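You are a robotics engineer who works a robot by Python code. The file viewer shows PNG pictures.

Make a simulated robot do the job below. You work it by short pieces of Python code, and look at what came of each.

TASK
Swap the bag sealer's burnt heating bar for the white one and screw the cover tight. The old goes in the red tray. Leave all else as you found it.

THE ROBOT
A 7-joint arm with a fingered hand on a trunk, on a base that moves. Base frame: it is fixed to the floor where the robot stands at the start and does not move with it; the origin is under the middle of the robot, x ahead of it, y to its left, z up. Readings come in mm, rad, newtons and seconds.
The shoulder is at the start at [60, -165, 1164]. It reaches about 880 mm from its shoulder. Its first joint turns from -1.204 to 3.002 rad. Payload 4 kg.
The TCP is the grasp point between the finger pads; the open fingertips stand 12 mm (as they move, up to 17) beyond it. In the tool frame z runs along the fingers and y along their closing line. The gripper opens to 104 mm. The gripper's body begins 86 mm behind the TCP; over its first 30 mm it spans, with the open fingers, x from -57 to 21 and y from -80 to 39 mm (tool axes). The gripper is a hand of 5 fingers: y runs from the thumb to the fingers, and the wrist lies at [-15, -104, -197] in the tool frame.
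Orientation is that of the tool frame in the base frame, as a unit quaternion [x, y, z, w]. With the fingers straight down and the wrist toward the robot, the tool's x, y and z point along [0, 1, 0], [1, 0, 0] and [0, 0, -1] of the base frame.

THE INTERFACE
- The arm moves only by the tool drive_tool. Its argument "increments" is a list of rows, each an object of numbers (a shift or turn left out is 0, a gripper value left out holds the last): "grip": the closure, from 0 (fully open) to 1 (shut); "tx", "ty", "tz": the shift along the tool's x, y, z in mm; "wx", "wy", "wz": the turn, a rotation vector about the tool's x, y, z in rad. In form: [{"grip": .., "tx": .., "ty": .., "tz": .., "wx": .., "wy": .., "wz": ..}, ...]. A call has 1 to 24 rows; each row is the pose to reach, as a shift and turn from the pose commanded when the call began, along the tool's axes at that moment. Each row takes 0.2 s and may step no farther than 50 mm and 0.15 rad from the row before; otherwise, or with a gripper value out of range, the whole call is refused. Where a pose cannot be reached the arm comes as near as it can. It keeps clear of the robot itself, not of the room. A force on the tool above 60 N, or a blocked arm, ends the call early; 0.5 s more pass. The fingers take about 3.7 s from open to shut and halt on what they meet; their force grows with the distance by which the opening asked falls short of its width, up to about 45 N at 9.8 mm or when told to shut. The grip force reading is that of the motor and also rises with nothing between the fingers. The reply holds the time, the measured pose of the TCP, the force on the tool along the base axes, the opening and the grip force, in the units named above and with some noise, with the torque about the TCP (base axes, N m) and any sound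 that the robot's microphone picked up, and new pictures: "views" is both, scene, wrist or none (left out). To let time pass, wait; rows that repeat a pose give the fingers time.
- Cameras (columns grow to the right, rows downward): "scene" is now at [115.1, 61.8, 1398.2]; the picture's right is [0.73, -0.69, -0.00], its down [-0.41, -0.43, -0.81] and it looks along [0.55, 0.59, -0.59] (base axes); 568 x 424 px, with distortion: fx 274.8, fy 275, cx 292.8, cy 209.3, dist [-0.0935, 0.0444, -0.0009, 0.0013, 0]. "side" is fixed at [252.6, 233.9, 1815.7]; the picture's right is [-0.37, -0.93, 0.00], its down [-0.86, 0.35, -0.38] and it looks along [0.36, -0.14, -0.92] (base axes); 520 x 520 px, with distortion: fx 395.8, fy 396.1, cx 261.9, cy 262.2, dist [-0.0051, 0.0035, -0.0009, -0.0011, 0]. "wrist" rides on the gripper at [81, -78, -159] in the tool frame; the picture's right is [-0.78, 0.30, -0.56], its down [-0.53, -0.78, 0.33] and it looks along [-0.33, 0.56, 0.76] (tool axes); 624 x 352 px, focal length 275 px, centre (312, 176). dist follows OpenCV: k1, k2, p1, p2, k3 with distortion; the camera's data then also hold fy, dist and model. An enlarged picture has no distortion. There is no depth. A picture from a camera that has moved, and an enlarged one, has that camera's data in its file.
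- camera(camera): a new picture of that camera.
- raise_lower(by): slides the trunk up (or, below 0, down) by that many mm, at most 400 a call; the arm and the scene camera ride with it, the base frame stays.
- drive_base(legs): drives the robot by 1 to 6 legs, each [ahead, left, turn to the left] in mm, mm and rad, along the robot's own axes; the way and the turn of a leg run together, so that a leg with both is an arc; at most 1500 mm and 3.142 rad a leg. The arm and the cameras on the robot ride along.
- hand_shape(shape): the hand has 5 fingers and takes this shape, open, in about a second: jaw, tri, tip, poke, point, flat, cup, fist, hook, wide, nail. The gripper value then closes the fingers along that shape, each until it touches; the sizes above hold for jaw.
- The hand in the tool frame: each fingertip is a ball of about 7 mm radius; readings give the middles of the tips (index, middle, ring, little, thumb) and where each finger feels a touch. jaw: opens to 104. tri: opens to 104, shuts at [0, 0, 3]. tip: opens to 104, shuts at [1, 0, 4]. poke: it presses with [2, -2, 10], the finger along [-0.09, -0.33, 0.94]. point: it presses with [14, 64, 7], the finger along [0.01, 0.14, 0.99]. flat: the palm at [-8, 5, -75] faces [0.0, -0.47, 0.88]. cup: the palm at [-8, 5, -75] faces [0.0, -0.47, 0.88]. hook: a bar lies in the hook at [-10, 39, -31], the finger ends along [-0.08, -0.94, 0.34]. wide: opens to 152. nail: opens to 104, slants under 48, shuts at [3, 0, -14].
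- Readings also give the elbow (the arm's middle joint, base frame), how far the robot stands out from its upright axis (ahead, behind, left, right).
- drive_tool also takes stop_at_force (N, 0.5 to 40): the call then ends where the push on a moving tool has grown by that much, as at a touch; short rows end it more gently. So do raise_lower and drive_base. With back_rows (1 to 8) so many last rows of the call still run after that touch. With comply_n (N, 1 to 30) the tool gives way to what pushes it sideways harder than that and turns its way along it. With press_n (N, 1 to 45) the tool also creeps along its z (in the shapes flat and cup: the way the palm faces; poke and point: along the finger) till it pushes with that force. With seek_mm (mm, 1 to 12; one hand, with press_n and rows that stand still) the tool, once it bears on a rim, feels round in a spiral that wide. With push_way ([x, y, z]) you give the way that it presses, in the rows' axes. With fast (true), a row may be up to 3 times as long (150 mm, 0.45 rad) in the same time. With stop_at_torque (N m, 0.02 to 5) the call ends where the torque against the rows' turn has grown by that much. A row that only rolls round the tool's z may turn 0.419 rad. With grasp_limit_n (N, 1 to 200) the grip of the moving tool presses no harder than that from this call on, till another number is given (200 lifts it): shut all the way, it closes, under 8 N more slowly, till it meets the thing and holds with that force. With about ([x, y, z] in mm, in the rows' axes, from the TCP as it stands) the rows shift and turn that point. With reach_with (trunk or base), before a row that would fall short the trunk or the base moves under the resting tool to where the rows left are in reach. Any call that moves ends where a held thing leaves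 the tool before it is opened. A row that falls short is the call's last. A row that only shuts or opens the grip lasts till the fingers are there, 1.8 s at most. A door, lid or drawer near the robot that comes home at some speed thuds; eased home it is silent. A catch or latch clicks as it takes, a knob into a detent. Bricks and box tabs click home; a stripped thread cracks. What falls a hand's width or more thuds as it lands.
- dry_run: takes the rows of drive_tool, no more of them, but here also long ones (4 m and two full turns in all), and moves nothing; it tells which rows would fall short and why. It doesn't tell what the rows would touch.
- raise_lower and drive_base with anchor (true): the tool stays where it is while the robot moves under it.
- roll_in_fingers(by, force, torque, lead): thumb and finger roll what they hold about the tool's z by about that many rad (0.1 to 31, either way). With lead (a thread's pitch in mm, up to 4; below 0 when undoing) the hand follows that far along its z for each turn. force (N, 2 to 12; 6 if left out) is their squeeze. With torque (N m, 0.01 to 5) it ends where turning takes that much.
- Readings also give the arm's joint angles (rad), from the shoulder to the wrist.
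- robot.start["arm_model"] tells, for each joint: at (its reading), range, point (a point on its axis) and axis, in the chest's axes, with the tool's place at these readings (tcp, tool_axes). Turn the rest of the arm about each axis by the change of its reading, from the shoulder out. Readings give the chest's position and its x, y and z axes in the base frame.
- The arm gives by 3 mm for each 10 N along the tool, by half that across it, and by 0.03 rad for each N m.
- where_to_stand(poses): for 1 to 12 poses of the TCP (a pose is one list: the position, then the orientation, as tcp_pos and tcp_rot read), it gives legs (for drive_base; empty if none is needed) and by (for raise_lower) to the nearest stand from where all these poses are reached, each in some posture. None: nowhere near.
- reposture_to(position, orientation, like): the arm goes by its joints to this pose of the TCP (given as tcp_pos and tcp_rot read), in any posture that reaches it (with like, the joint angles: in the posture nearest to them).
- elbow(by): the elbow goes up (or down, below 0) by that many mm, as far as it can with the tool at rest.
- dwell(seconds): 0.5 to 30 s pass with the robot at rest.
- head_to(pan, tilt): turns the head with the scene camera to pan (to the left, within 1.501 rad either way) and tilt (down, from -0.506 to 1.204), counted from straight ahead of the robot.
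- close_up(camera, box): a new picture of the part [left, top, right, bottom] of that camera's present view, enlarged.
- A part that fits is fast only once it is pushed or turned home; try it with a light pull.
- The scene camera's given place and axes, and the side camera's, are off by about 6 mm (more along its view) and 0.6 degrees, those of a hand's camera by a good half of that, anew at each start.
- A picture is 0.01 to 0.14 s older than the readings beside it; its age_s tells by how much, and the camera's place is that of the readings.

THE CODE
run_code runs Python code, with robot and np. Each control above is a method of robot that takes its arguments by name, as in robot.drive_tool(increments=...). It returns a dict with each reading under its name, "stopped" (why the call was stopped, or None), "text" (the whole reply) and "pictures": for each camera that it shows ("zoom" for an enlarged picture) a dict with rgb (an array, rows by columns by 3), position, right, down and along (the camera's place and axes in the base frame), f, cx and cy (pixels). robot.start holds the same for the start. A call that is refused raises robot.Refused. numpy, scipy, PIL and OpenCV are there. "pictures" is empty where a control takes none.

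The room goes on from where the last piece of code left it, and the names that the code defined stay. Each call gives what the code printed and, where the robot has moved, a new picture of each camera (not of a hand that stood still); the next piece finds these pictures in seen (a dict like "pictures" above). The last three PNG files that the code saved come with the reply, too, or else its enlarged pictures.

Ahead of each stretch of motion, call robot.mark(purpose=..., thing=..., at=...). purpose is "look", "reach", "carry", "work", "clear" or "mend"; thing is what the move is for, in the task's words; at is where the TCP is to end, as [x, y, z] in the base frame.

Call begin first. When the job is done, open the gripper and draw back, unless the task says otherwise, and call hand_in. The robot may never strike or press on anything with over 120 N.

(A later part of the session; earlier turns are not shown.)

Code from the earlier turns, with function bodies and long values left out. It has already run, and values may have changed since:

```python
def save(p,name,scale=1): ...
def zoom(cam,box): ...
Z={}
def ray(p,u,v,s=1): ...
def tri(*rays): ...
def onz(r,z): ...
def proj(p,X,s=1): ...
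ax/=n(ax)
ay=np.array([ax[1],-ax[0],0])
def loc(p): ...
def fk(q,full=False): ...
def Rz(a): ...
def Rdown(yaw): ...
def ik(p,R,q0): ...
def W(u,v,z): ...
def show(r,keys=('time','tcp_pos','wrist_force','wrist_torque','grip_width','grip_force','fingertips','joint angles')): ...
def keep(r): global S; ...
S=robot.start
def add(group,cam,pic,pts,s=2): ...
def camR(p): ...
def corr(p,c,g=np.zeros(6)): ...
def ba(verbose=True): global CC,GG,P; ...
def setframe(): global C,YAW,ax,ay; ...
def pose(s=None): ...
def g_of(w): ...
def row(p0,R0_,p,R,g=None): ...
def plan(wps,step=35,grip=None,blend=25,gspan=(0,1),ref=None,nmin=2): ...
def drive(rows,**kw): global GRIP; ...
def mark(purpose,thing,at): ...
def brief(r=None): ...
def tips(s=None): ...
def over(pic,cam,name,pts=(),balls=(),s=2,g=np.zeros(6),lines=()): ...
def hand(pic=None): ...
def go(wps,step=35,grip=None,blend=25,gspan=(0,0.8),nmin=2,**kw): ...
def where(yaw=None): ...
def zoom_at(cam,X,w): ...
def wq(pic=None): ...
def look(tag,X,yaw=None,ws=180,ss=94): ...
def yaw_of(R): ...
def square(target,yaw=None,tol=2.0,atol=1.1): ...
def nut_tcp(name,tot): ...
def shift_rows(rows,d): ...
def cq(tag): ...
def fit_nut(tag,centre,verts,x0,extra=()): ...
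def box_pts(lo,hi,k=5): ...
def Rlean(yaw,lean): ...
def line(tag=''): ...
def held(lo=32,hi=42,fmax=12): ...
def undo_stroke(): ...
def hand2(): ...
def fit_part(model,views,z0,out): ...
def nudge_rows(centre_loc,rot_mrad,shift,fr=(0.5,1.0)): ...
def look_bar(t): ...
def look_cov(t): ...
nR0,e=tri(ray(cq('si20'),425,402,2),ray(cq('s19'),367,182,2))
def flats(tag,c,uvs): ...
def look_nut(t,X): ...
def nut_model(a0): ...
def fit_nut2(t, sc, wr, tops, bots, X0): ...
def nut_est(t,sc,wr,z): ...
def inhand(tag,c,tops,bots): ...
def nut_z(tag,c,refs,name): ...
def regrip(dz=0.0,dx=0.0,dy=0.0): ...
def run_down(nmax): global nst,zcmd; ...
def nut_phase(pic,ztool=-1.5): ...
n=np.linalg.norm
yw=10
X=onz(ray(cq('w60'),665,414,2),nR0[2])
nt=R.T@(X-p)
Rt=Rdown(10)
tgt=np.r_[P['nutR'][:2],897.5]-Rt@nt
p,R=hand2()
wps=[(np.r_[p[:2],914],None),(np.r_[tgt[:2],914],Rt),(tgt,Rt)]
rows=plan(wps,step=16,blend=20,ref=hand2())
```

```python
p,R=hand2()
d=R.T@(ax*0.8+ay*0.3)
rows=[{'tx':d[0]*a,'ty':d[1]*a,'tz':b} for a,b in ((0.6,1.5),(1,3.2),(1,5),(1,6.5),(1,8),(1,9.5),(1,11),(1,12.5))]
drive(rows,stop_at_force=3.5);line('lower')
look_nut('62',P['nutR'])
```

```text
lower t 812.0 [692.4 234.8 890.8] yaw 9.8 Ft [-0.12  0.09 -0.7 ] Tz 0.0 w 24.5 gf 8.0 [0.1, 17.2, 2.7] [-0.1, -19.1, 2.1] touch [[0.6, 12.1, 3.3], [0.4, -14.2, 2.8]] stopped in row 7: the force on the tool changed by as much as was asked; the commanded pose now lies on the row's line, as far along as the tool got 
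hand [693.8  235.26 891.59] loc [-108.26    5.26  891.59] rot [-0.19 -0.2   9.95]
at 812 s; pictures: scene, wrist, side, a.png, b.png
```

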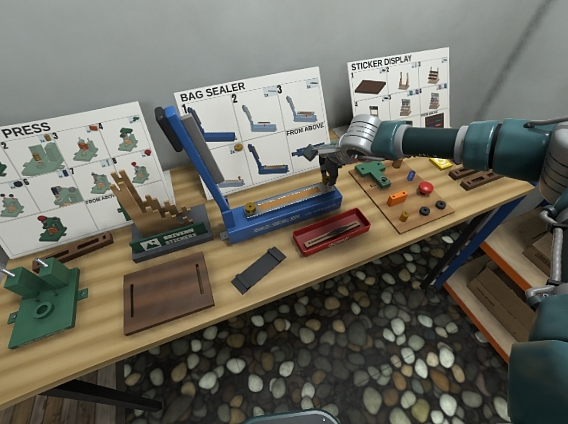

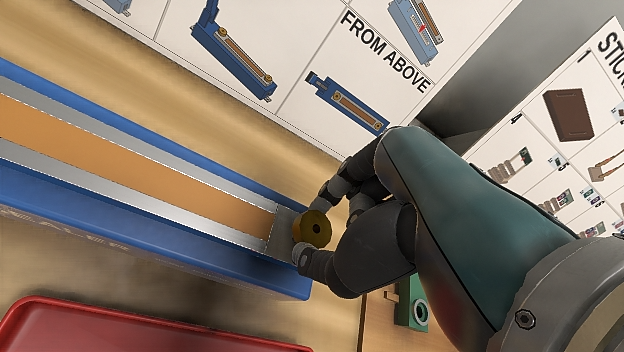

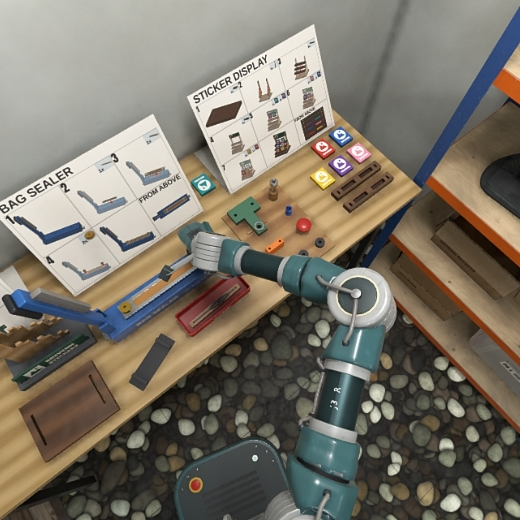

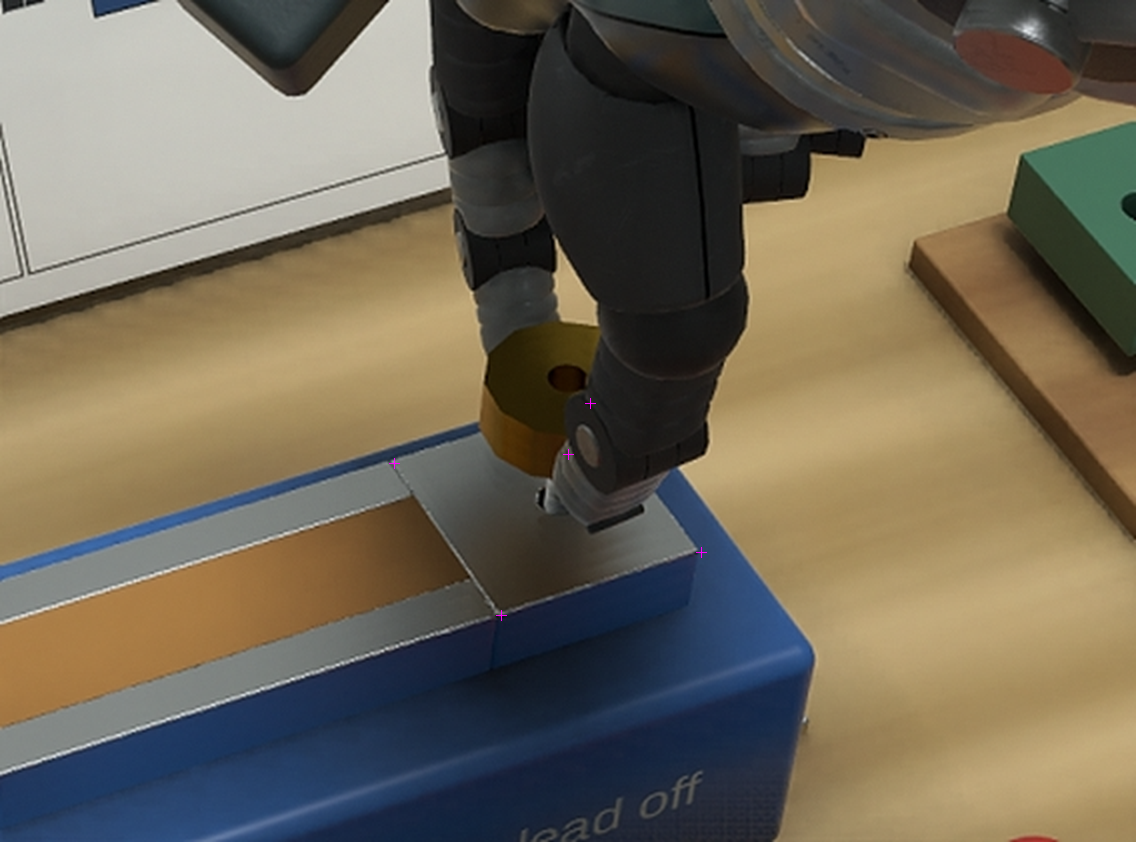

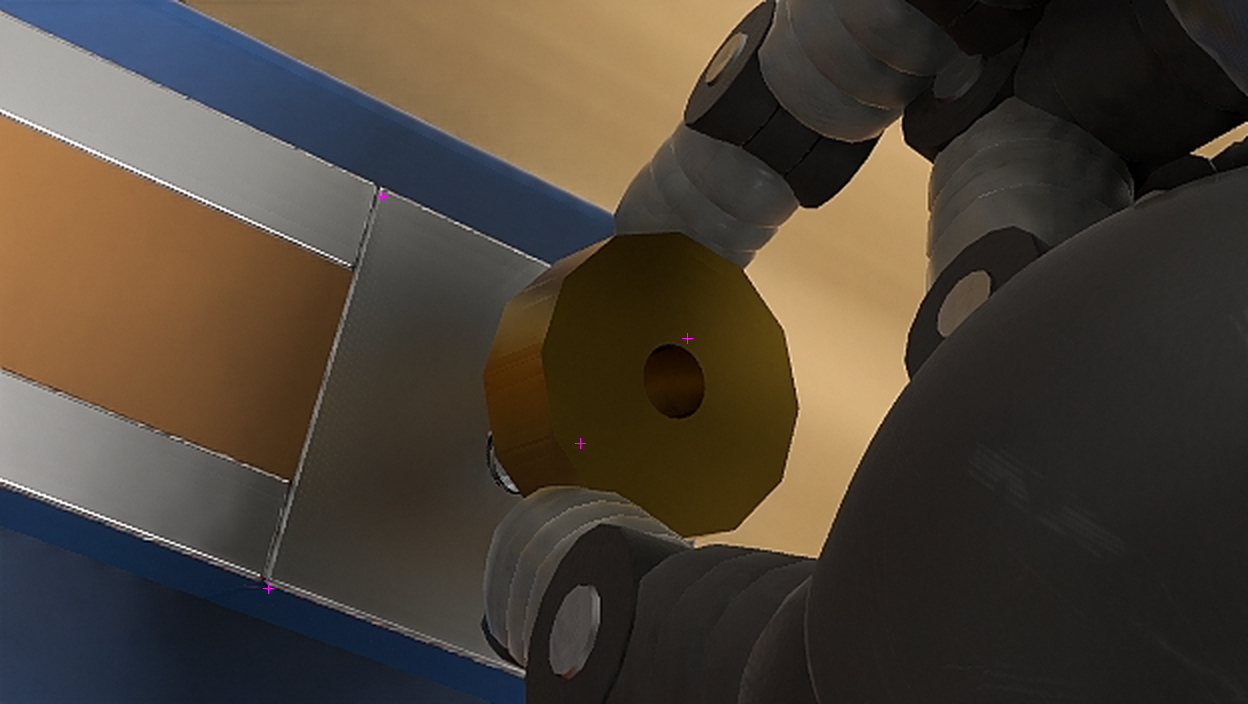

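```python
for z in (892,892.6,893.2):
    print(z,nut_est('62',{'c':(567,378),'nseamRB':(391,461),'nseamRF':(498,615),'ncovFR':(697,551)},{'c':(674.5,381.5),'nseamRB':(379,186),'nseamRF':(267,580)},z))
```

```text
892 [array([-108.37,    3.54,  892.  ]), array([-108.48,    2.86,  892.  ])]
892.6 [array([-108.01,    2.99,  892.6 ]), array([-108.12,    2.59,  892.6 ])]
893.2 [array([-107.65,    2.44,  893.2 ]), array([-107.75,    2.32,  893.2 ])]
at 812 s; pictures: none, as the robot has not moved
```

```python
p,R=hand2()
d=R.T@(ax*-0.1+ay*-1.3)
drive([{'tx':d[0]*a,'ty':d[1]*a} for a in (0.5,1)],stop_at_force=5);line('slide')
look_nut('63',P['nutR'])
```

```text
slide t 813.1 [689.5 234.8 891. ] yaw 9.7 Ft [ 0.19 -0.48  0.9 ] Tz 0.02 w 24.5 gf 8.3 [0.1, 17.2, 2.7] [-0.1, -19.1, 2.1] touch [[-1.0, 12.0, 4.0], [0.6, -14.3, 1.8]]  
hand [690.93 235.03 891.18] loc [-107.66    2.44  891.18] rot [-0.28 -0.18  9.84]
at 813 s; pictures: scene, wrist, side, a.png, b.png
```

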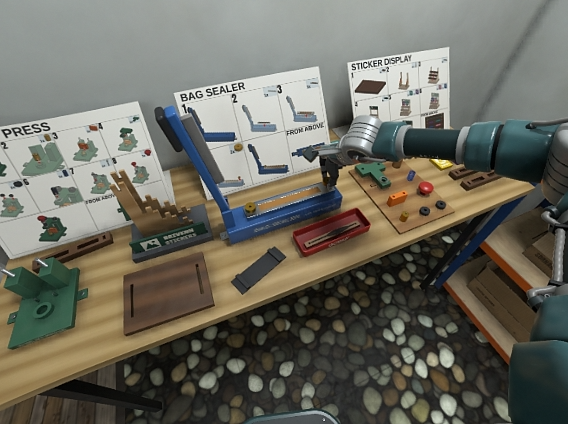

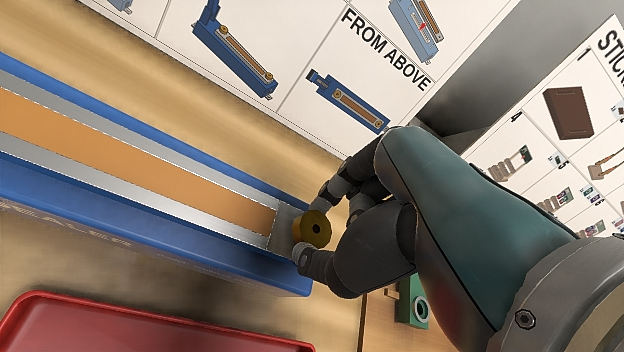

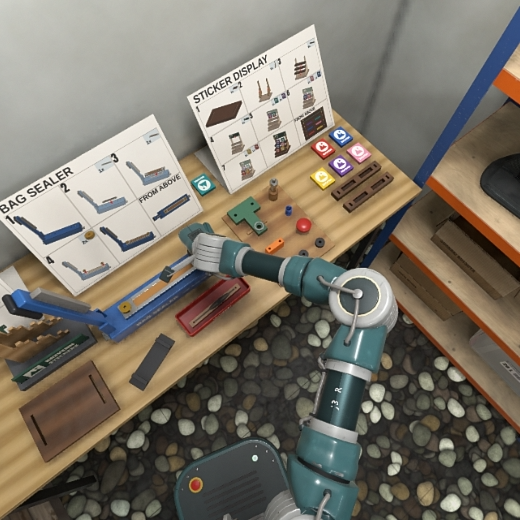

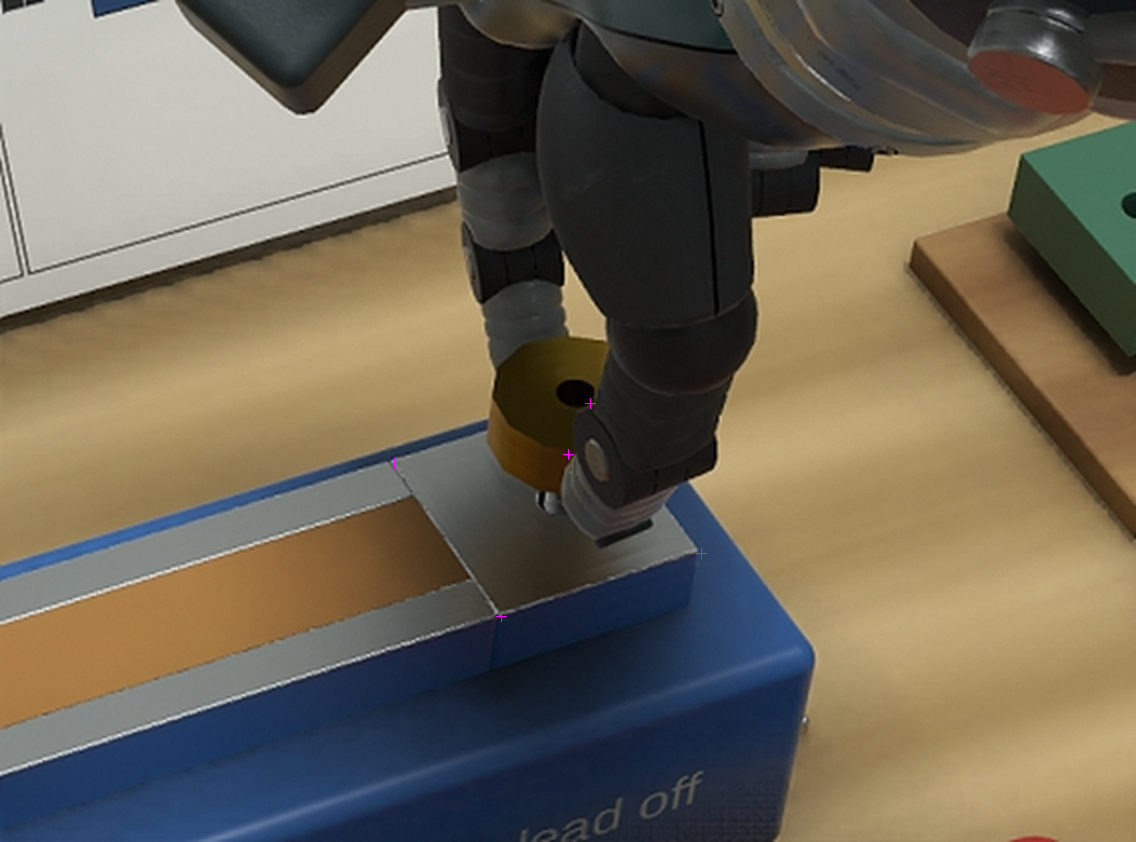

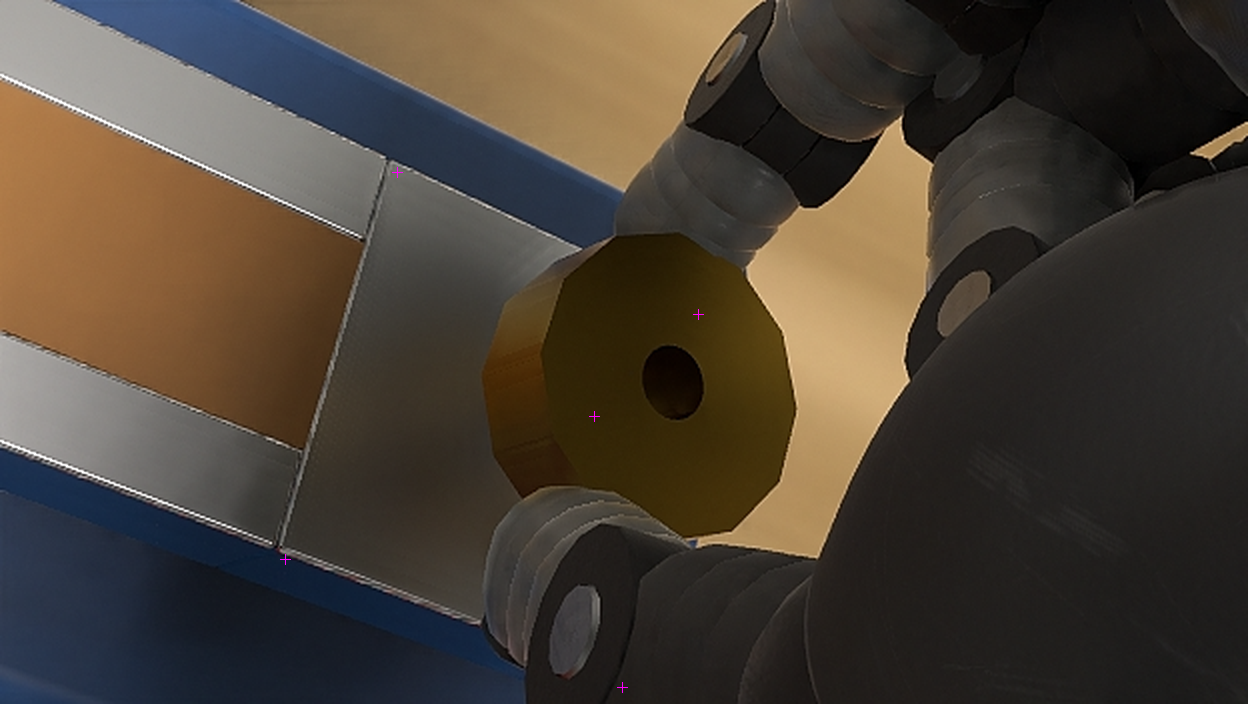

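```python
for z in (891.6,892.2,892.8):
    e=nut_est('63',{'c':(575,393),'nseamRB':(391,461),'nseamRF':(498,615),'ncovFR':(697,551)},{'c':(673,382),'nseamRB':(388,159),'nseamRF':(277,547)},z);print(z,e)
e=np.mean(nut_est('63',{'c':(575,393),'nseamRB':(391,461),'nseamRF':(498,615),'ncovFR':(697,551)},{'c':(673,382),'nseamRB':(388,159),'nseamRF':(277,547)},892.2),axis=0)
if n(e[:2]-[-108.1,0])<1.0:
    mark('work','right nut',np.r_[P['nutR'][:2],885])
    drive([{'tz':0}]*6,press_n=4);line('press');print(S['text'][-400:])
    look_nut('64',P['nutR'])
```

```text
891.6 [array([-108.13,    0.18,  891.6 ]), array([-108.42,   -0.18,  891.6 ])]
892.2 [array([-107.77,   -0.36,  892.2 ]), array([-108.05,   -0.45,  892.2 ])]
892.8 [array([-107.41,   -0.91,  892.8 ]), array([-107.69,   -0.71,  892.8 ])]
press t 814.5 [688.5 235.2 885.2] yaw 9.7 Ft [-0.43 -0.61 -0.48] Tz -0.02 w 24.9 gf 8.0 [0.2, 16.0, 3.1] [0.3, -20.2, 1.4] touch [[1.3, 11.8, 2.9], [-1.6, -13.7, 2.2]]  
.566, -1.997, 0.684, -2.213]
elbow: [355.6, 17.4, 1206.3]
joints allow a turn about the tool's z of: [2.443, -0.175]
trunk travel left (down, up): [-666.0, 244.0]
robot x, y, heading: [40.1, 404.5, -0.002]
stands out: [696.0, 240.0, 240.0, 469.0]
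chest position: [40.4, 401.4, 1170.8]
chest axes: [[1.0, 0.0012, -0.0022], [-0.0012, 1.0, 0.0027], [0.0022, -0.0027, 1.0]]
head pan, tilt: [-0.12, 0.852]
hand [690.11 234.1  883.33] loc [-108.33    1.39  883.33] rot [-0.14 -0.26  9.82]
at 814 s; pictures: scene, wrist, side, a.png, b.png
```

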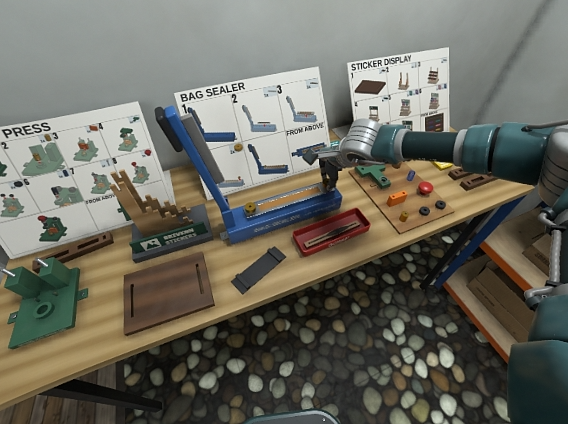

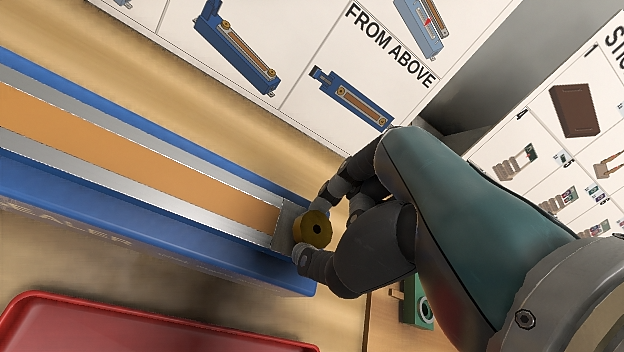

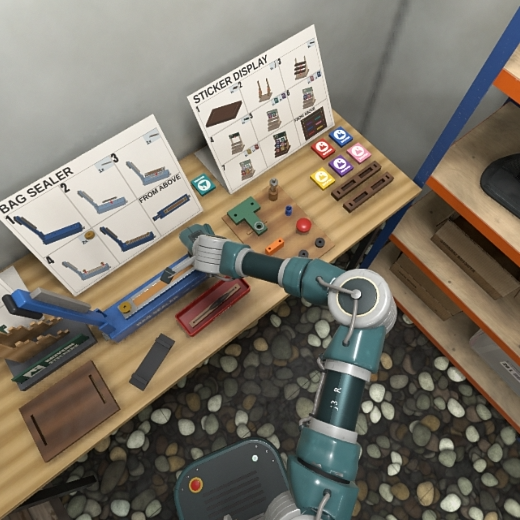

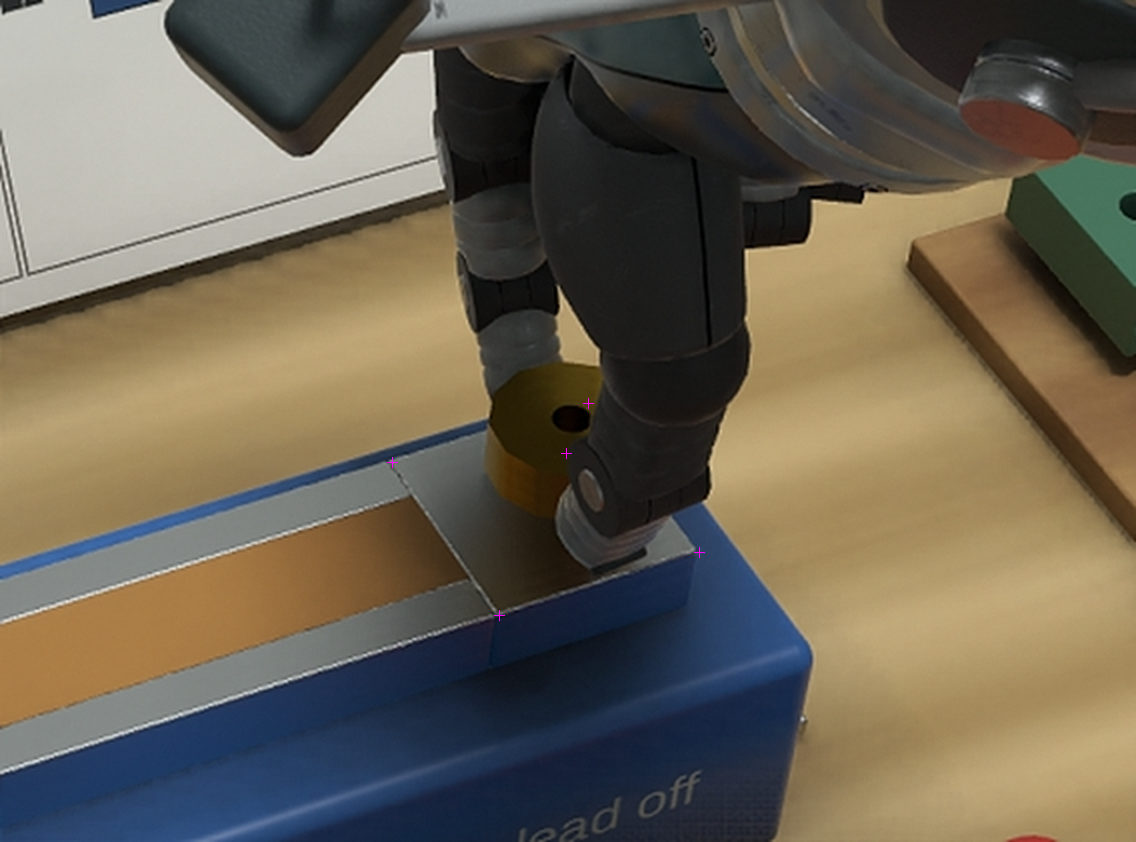

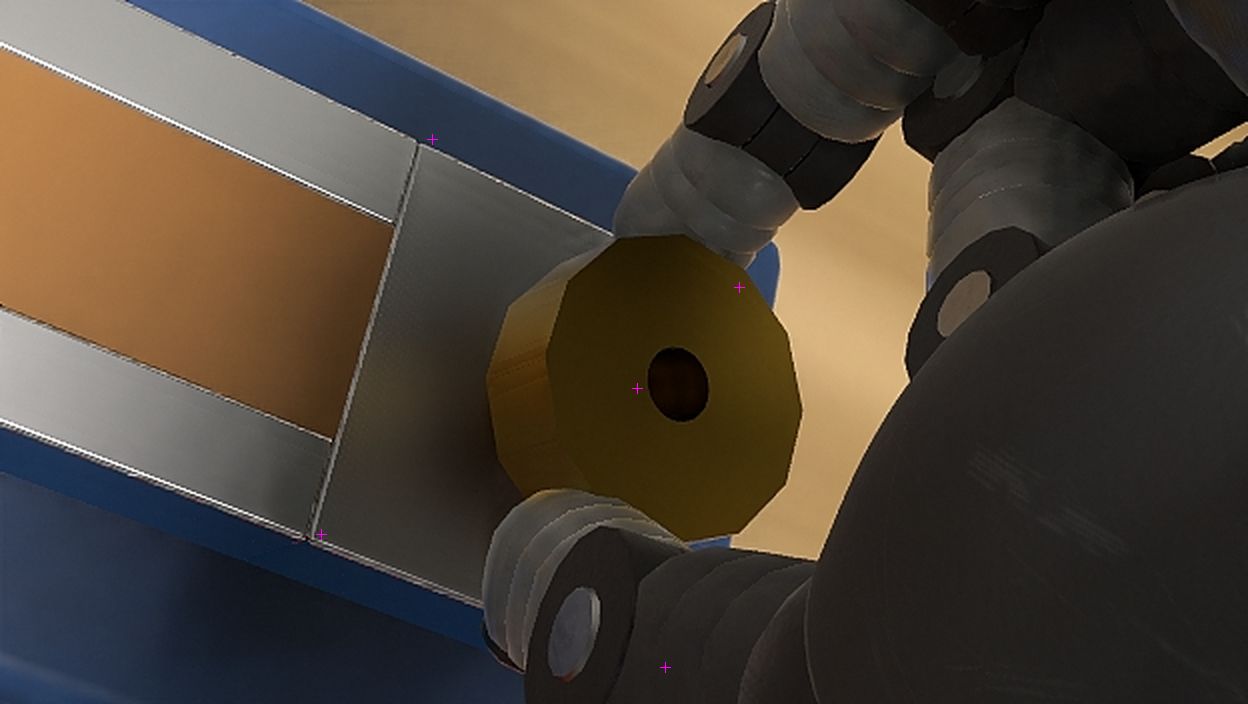

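```python
print(nut_z('s64',(571,418),{'nseamRB':(390,461),'nseamRF':(497,614),'ncovFR':(695,550)},'nutR'),nut_z('w64',(678,384),{'nseamRB':(419,143),'nseamRF':(310,539)},'nutR'))
print(nut_phase(Z['w64']))
ST=np.pi/2;FR=tuple(np.cumsum([0.06,0.13,0.16,0.16,0.16,0.16,0.12,0.05]));nst=0
mark('work','right nut',np.r_[P['nutR'][:2],881])
rows=[{'wz':ST*a,'tz':0.25*a} for a in FR]
print(robot.dry_run(increments=rows)['text'])
try:
    drive(rows,stop_at_torque=0.12,about=[0,-2.2,0]);nst=1;line('1')
except robot.Refused as e: print(e)
look_nut('65',P['nutR']);print(nut_phase(Z['w65']))
```

```text
(np.float64(885.9141189243538), array([0.35, 0.05])) (np.float64(885.5055049827607), array([-1.39, -4.09]))
{'tool': np.float64(12.1), 'world': np.float64(27.7), 'c': array([-0.5, -2.1]), 'yaw': np.float64(9.8), 'rms': 0.02}
every row is in reach
fingertips at the last pose, as now bent (base frame): [[692.0, 219.0, 879.0], [680.0, 235.0, 941.0], [664.0, 234.0, 948.0], [652.0, 234.0, 952.0], [686.0, 254.0, 880.0]]
1 t 816.6 [688.7 232.4 885.2] yaw -80.2 Ft [ 0.36  0.36 -3.5 ] Tz 0.05 w 21.5 gf 8.2 [-0.5, 17.1, 3.7] [1.6, -18.9, 2.6] touch [[0.4, 13.1, 3.9], [1.6, -12.8, 2.1]]  
hand [688.1  231.58 884.65] loc [-110.17   -1.25  884.65] rot [  0.61  -0.16 -80.02]
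{'tool': np.float64(11.7), 'world': np.float64(28.3), 'c': array([ 0.6, -1.5]), 'yaw': np.float64(-80.0), 'rms': 0.02}
at 817 s; pictures: scene, wrist, side, a.png, b.png
```

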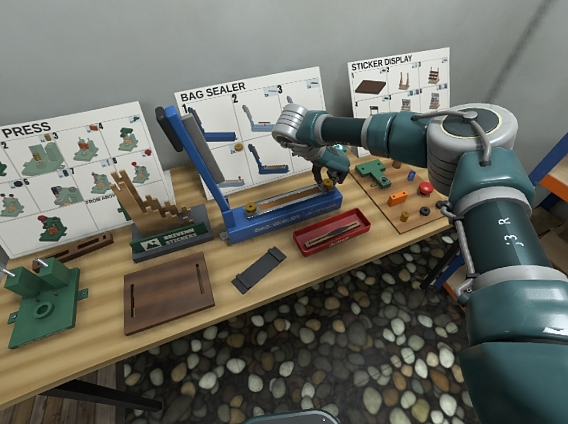

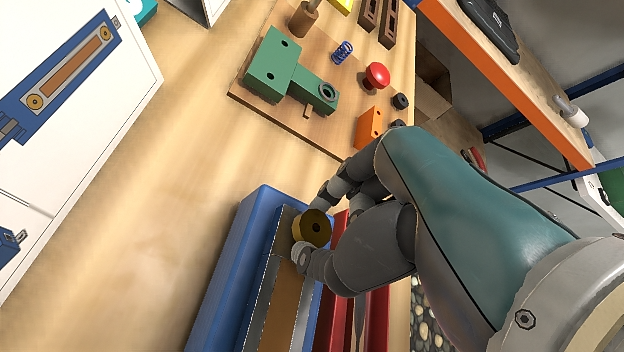

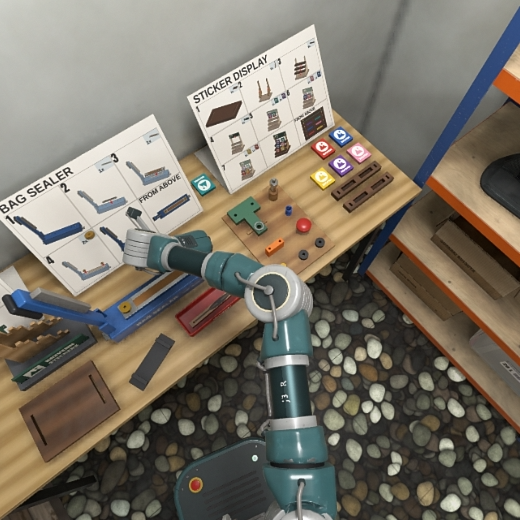

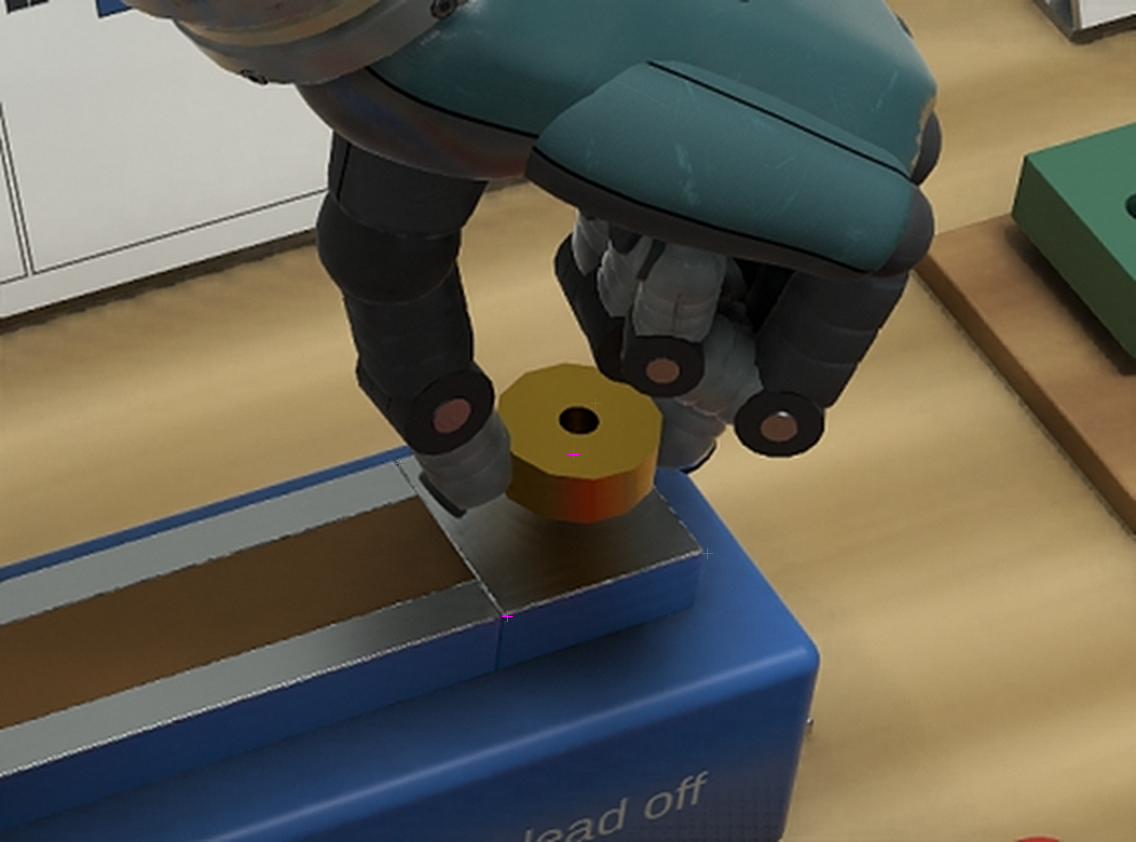

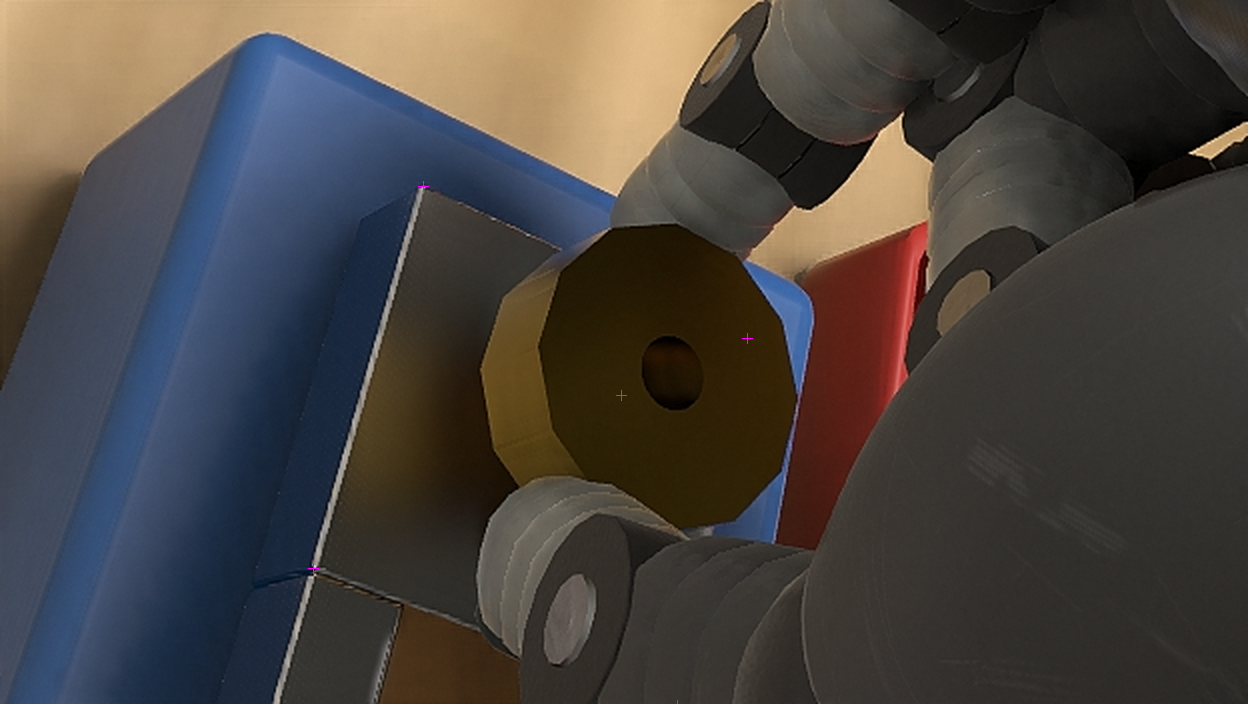

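```python
zcmd=883.9
def run_down(nmax):
    global nst,zcmd
    for i in range(nmax):
        dz=0.2 if zcmd>880.9 else 0.0;zcmd-=dz
        drive([{'wz':ST*a,'tz':dz*a} for a in FR],stop_at_torque=0.12);nst+=1;line(str(nst))
        print('   ',nut_phase(zoom('wrist',[230,180,390,270])))
        if not held() or S['wrist_torque'][2]>0.13:return False
        if not regrip():line('!!');return False
        print('   rg',nut_phase(zoom('wrist',[230,180,390,270])),np.round(S['wrist_force'],1))
    return True
ok=regrip(dy=-1.8);line('rg');print(nut_phase(zoom('wrist',[230,180,390,270])))
if ok: print(run_down(3))
look_nut('66',P['nutR'])
```

```text
rg t 822.0 [688.3 232.  881.8] yaw 9.4 Ft [0.04 0.43 0.  ] Tz -0.05 w 24.0 gf 8.3 [0.5, 17.8, 4.4] [-0.3, -18.3, 3.4] touch [[1.4, 14.2, 4.4], [-0.1, -12.1, 2.8]]  
{'tool': np.float64(13.0), 'world': np.float64(26.6), 'c': array([-0.3,  0.7]), 'yaw': np.float64(9.5), 'rms': 0.02}
2 t 824.1 [687.9 232.4 881.4] yaw -80.6 Ft [1.38 2.05 0.21] Tz 0.03 w 24.1 gf 7.9 [0.8, 18.3, 4.1] [1.0, -17.8, 3.2] touch [[1.3, 13.1, 4.4], [-0.7, -13.0, 2.7]]  
    {'tool': np.float64(10.0), 'world': np.float64(29.5), 'c': array([0.7, 0.4]), 'yaw': np.float64(-80.5), 'rms': 0.03}
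   rg {'tool': np.float64(10.4), 'world': np.float64(29.5), 'c': array([-0.4, -0.1]), 'yaw': np.float64(9.8), 'rms': 0.02} [0.  0.1 0. ]
3 t 830.9 [687.8 232.  881.7] yaw -80.5 Ft [2.23 0.58 0.42] Tz 0.04 w 22.9 gf 8.2 [0.9, 16.8, 3.6] [0.3, -18.9, 2.3] touch [[0.5, 12.8, 4.0], [1.0, -13.2, 3.0]]  
    {'tool': np.float64(9.1), 'world': np.float64(0.3), 'c': array([ 1.2, -0.3]), 'yaw': np.float64(-80.5), 'rms': 0.02}
   rg {'tool': np.float64(10.2), 'world': np.float64(29.6), 'c': array([-1.5, -0.3]), 'yaw': np.float64(9.8), 'rms': 0.02} [ 2.4 -1.  -0.7]
4 t 837.5 [687.8 231.4 881.1] yaw -80.6 Ft [3.05 1.11 0.83] Tz 0.01 w 19.8 gf 8.5 [-0.1, 17.4, 4.7] [1.1, -18.3, 2.9] touch [[-0.2, 11.9, 4.5], [-0.6, -13.1, 2.0]]  
    {'tool': np.float64(8.6), 'world': np.float64(1.0), 'c': array([-0.2, -0.2]), 'yaw': np.float64(-80.4), 'rms': 0.03}
   rg {'tool': np.float64(9.0), 'world': np.float64(0.8), 'c': array([-0.8,  0.3]), 'yaw': np.float64(9.8), 'rms': 0.02} [ 1.4 -0.6  0.8]
True
hand [689.46 233.56 881.56] loc [-108.66    0.62  881.56] rot [ 0.13 -0.25  9.77]
at 842 s; pictures: scene, wrist, side, a.png, b.png
```

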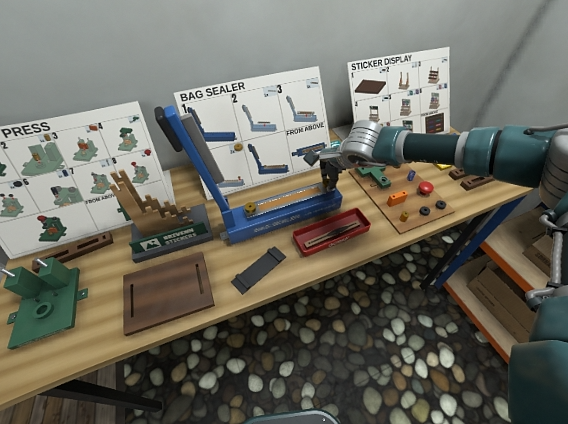

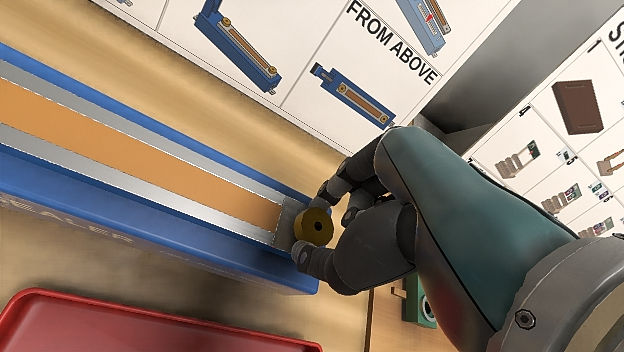

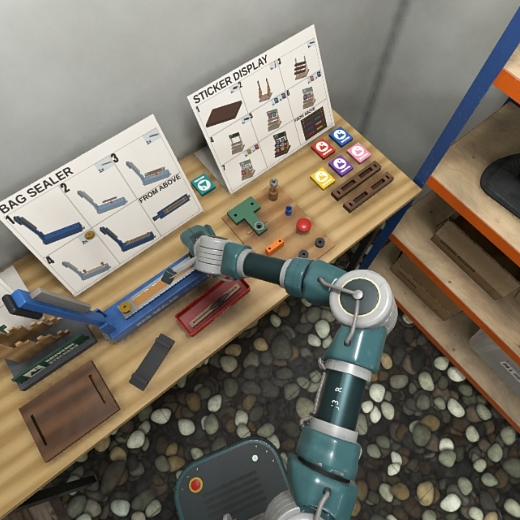

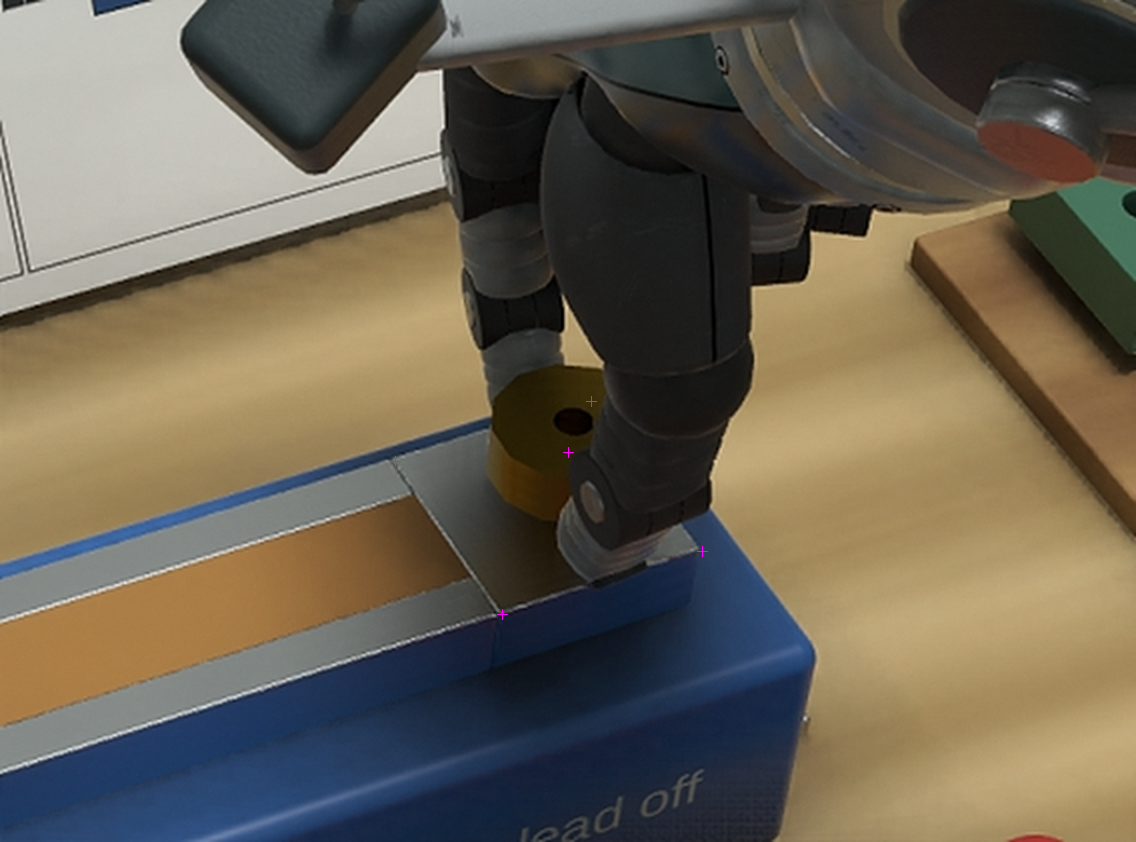

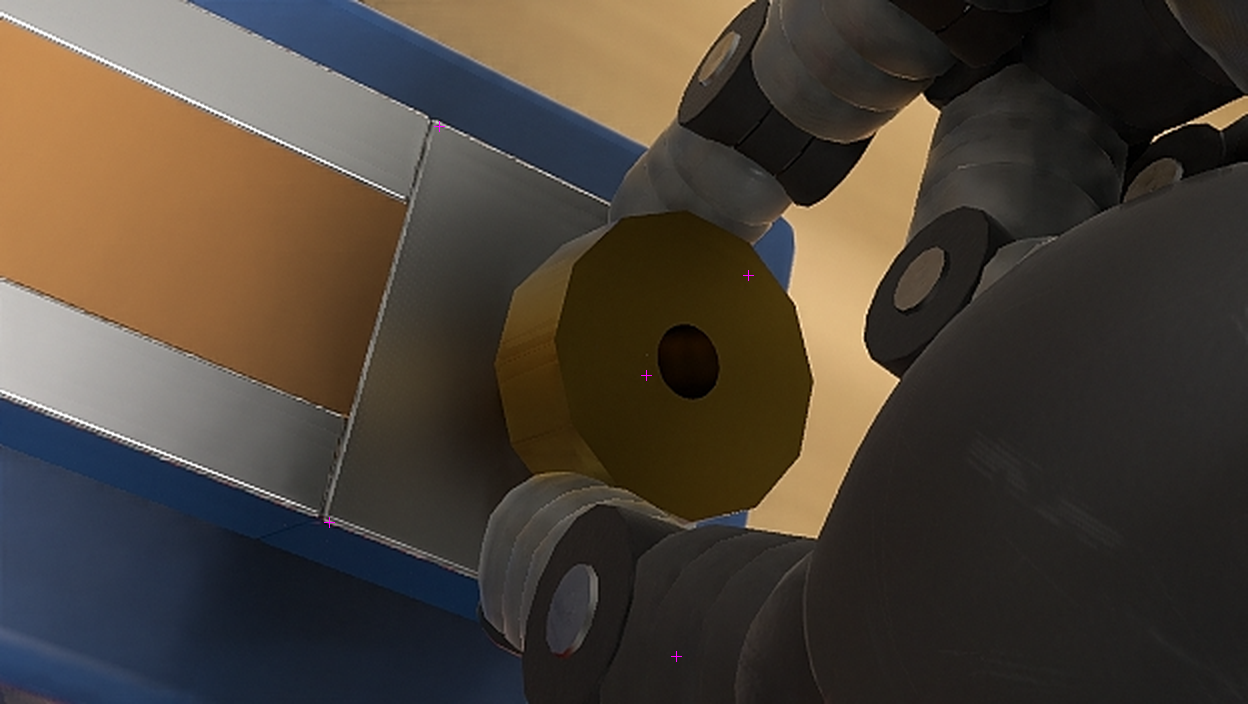

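```python
print(nut_z('s66',(574,422),{'nseamRB':(392,460),'nseamRF':(499,613),'ncovFR':(698,549)},'nutR'),nut_z('w66',(688,361),{'nseamRB':(431,119),'nseamRF':(323,517)},'nutR'))
def run_down(nmax):
    global nst
    for i in range(nmax):
        drive([{'wz':ST*a,'tz':0.2*a} for a in FR],stop_at_torque=0.12);nst+=1;line(str(nst))
        ph=nut_phase(zoom('wrist',[230,180,390,270]));print('   ',ph)
        if not held() or S['wrist_torque'][2]>0.12:return False
        if not regrip(dz=-0.2):line('!!');return False
    return True
print(run_down(8))
look_nut('67',P['nutR'])
```

```text
(np.float64(884.7608843830556), array([-0.86, -0.12])) (np.float64(884.85012330395), array([-1.32, -3.74]))
5 t 844.1 [687.2 233.  880.5] yaw -80.8 Ft [2.2  0.76 0.52] Tz 0.03 w 19.4 gf 8.0 [0.7, 17.0, 4.3] [1.1, -18.7, 3.3] touch [[0.9, 13.5, 3.3], [1.2, -12.9, 2.9]]  
    {'tool': np.float64(6.8), 'world': np.float64(2.6), 'c': array([ 0.6, -0.1]), 'yaw': np.float64(-80.7), 'rms': 0.02}
6 t 850.8 [688.4 232.1 882.1] yaw -80.5 Ft [ 2.45  2.33 -0.59] Tz 0.06 w 16.5 gf 8.1 [0.2, 15.8, 4.8] [0.1, -19.4, 2.7] touch [[-0.7, 12.0, 5.4], [-0.7, -13.4, 3.0]]  
    {'tool': np.float64(6.6), 'world': np.float64(3.1), 'c': array([ 0. , -0.8]), 'yaw': np.float64(-80.3), 'rms': 0.02}
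7 t 857.6 [687.9 233.1 880.8] yaw -80.2 Ft [ 1.64  0.48 -0.49] Tz 0.04 w 20.7 gf 8.4 [1.3, 16.4, 4.2] [1.3, -19.2, 2.7] touch [[1.0, 13.4, 3.6], [0.6, -13.4, 3.3]]  
    {'tool': np.float64(4.4), 'world': np.float64(5.6), 'c': array([ 0.5, -0.4]), 'yaw': np.float64(-80.1), 'rms': 0.02}
8 t 864.2 [688.8 233.9 881.7] yaw -80.5 Ft [1.43 0.54 0.2 ] Tz 0.06 w 19.0 gf 7.7 [0.1, 18.0, 3.5] [0.9, -18.3, 2.5] touch [[-0.2, 13.2, 4.0], [0.4, -12.4, 3.2]]  
    {'tool': np.float64(5.7), 'world': np.float64(3.9), 'c': array([ 0.4, -0.1]), 'yaw': np.float64(-80.3), 'rms': 0.02}
9 t 870.8 [687.4 233.7 881.8] yaw -80.4 Ft [ 2.34  0.7  -1.67] Tz 0.07 w 23.0 gf 8.1 [-0.1, 17.7, 4.2] [0.3, -17.4, 3.3] touch [[-0.4, 14.4, 2.8], [-0.6, -11.9, 2.9]]  
    {'tool': np.float64(4.3), 'world': np.float64(5.5), 'c': array([1.2, 0.3]), 'yaw': np.float64(-80.2), 'rms': 0.02}
10 t 877.5 [687.8 232.8 881.8] yaw -80.4 Ft [ 1.42 -1.18 -0.1 ] Tz 0.03 w 23.0 gf 8.1 [1.5, 17.9, 3.7] [0.3, -17.4, 3.3] touch [[-0.5, 13.8, 3.5], [1.1, -13.0, 4.0]]  
    {'tool': np.float64(2.5), 'world': np.float64(7.2), 'c': array([ 0.9, -0.5]), 'yaw': np.float64(-80.3), 'rms': 0.02}
11 t 884.0 [686.5 233.4 882.6] yaw -80.6 Ft [ 2.4   0.89 -2.09] Tz 0.03 w 20.7 gf 8.0 [-0.3, 17.0, 3.8] [0.3, -17.4, 3.3] touch [[-0.1, 13.4, 4.2], [1.8, -13.0, 3.1]]  
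    {'tool': np.float64(3.5), 'world': np.float64(6.0), 'c': array([ 1.6, -1. ]), 'yaw': np.float64(-80.5), 'rms': 0.02}
12 t 890.8 [688.  232.7 882.1] yaw -80.4 Ft [ 2.08  2.08 -0.09] Tz -0.02 w 17.1 gf 7.8 [1.0, 16.6, 5.0] [1.0, -19.2, 3.6] touch [[1.5, 12.4, 5.0], [0.9, -13.5, 2.8]]  
    {'tool': np.float64(2.4), 'world': np.float64(7.3), 'c': array([ 1.2, -1.6]), 'yaw': np.float64(-80.3), 'rms': 0.02}
True
hand [689.83 232.98 880.8 ] loc [-109.32    0.8   880.8 ] rot [ 0.22 -0.36  9.67]
at 895 s; pictures: scene, wrist, side, a.png, b.png
```

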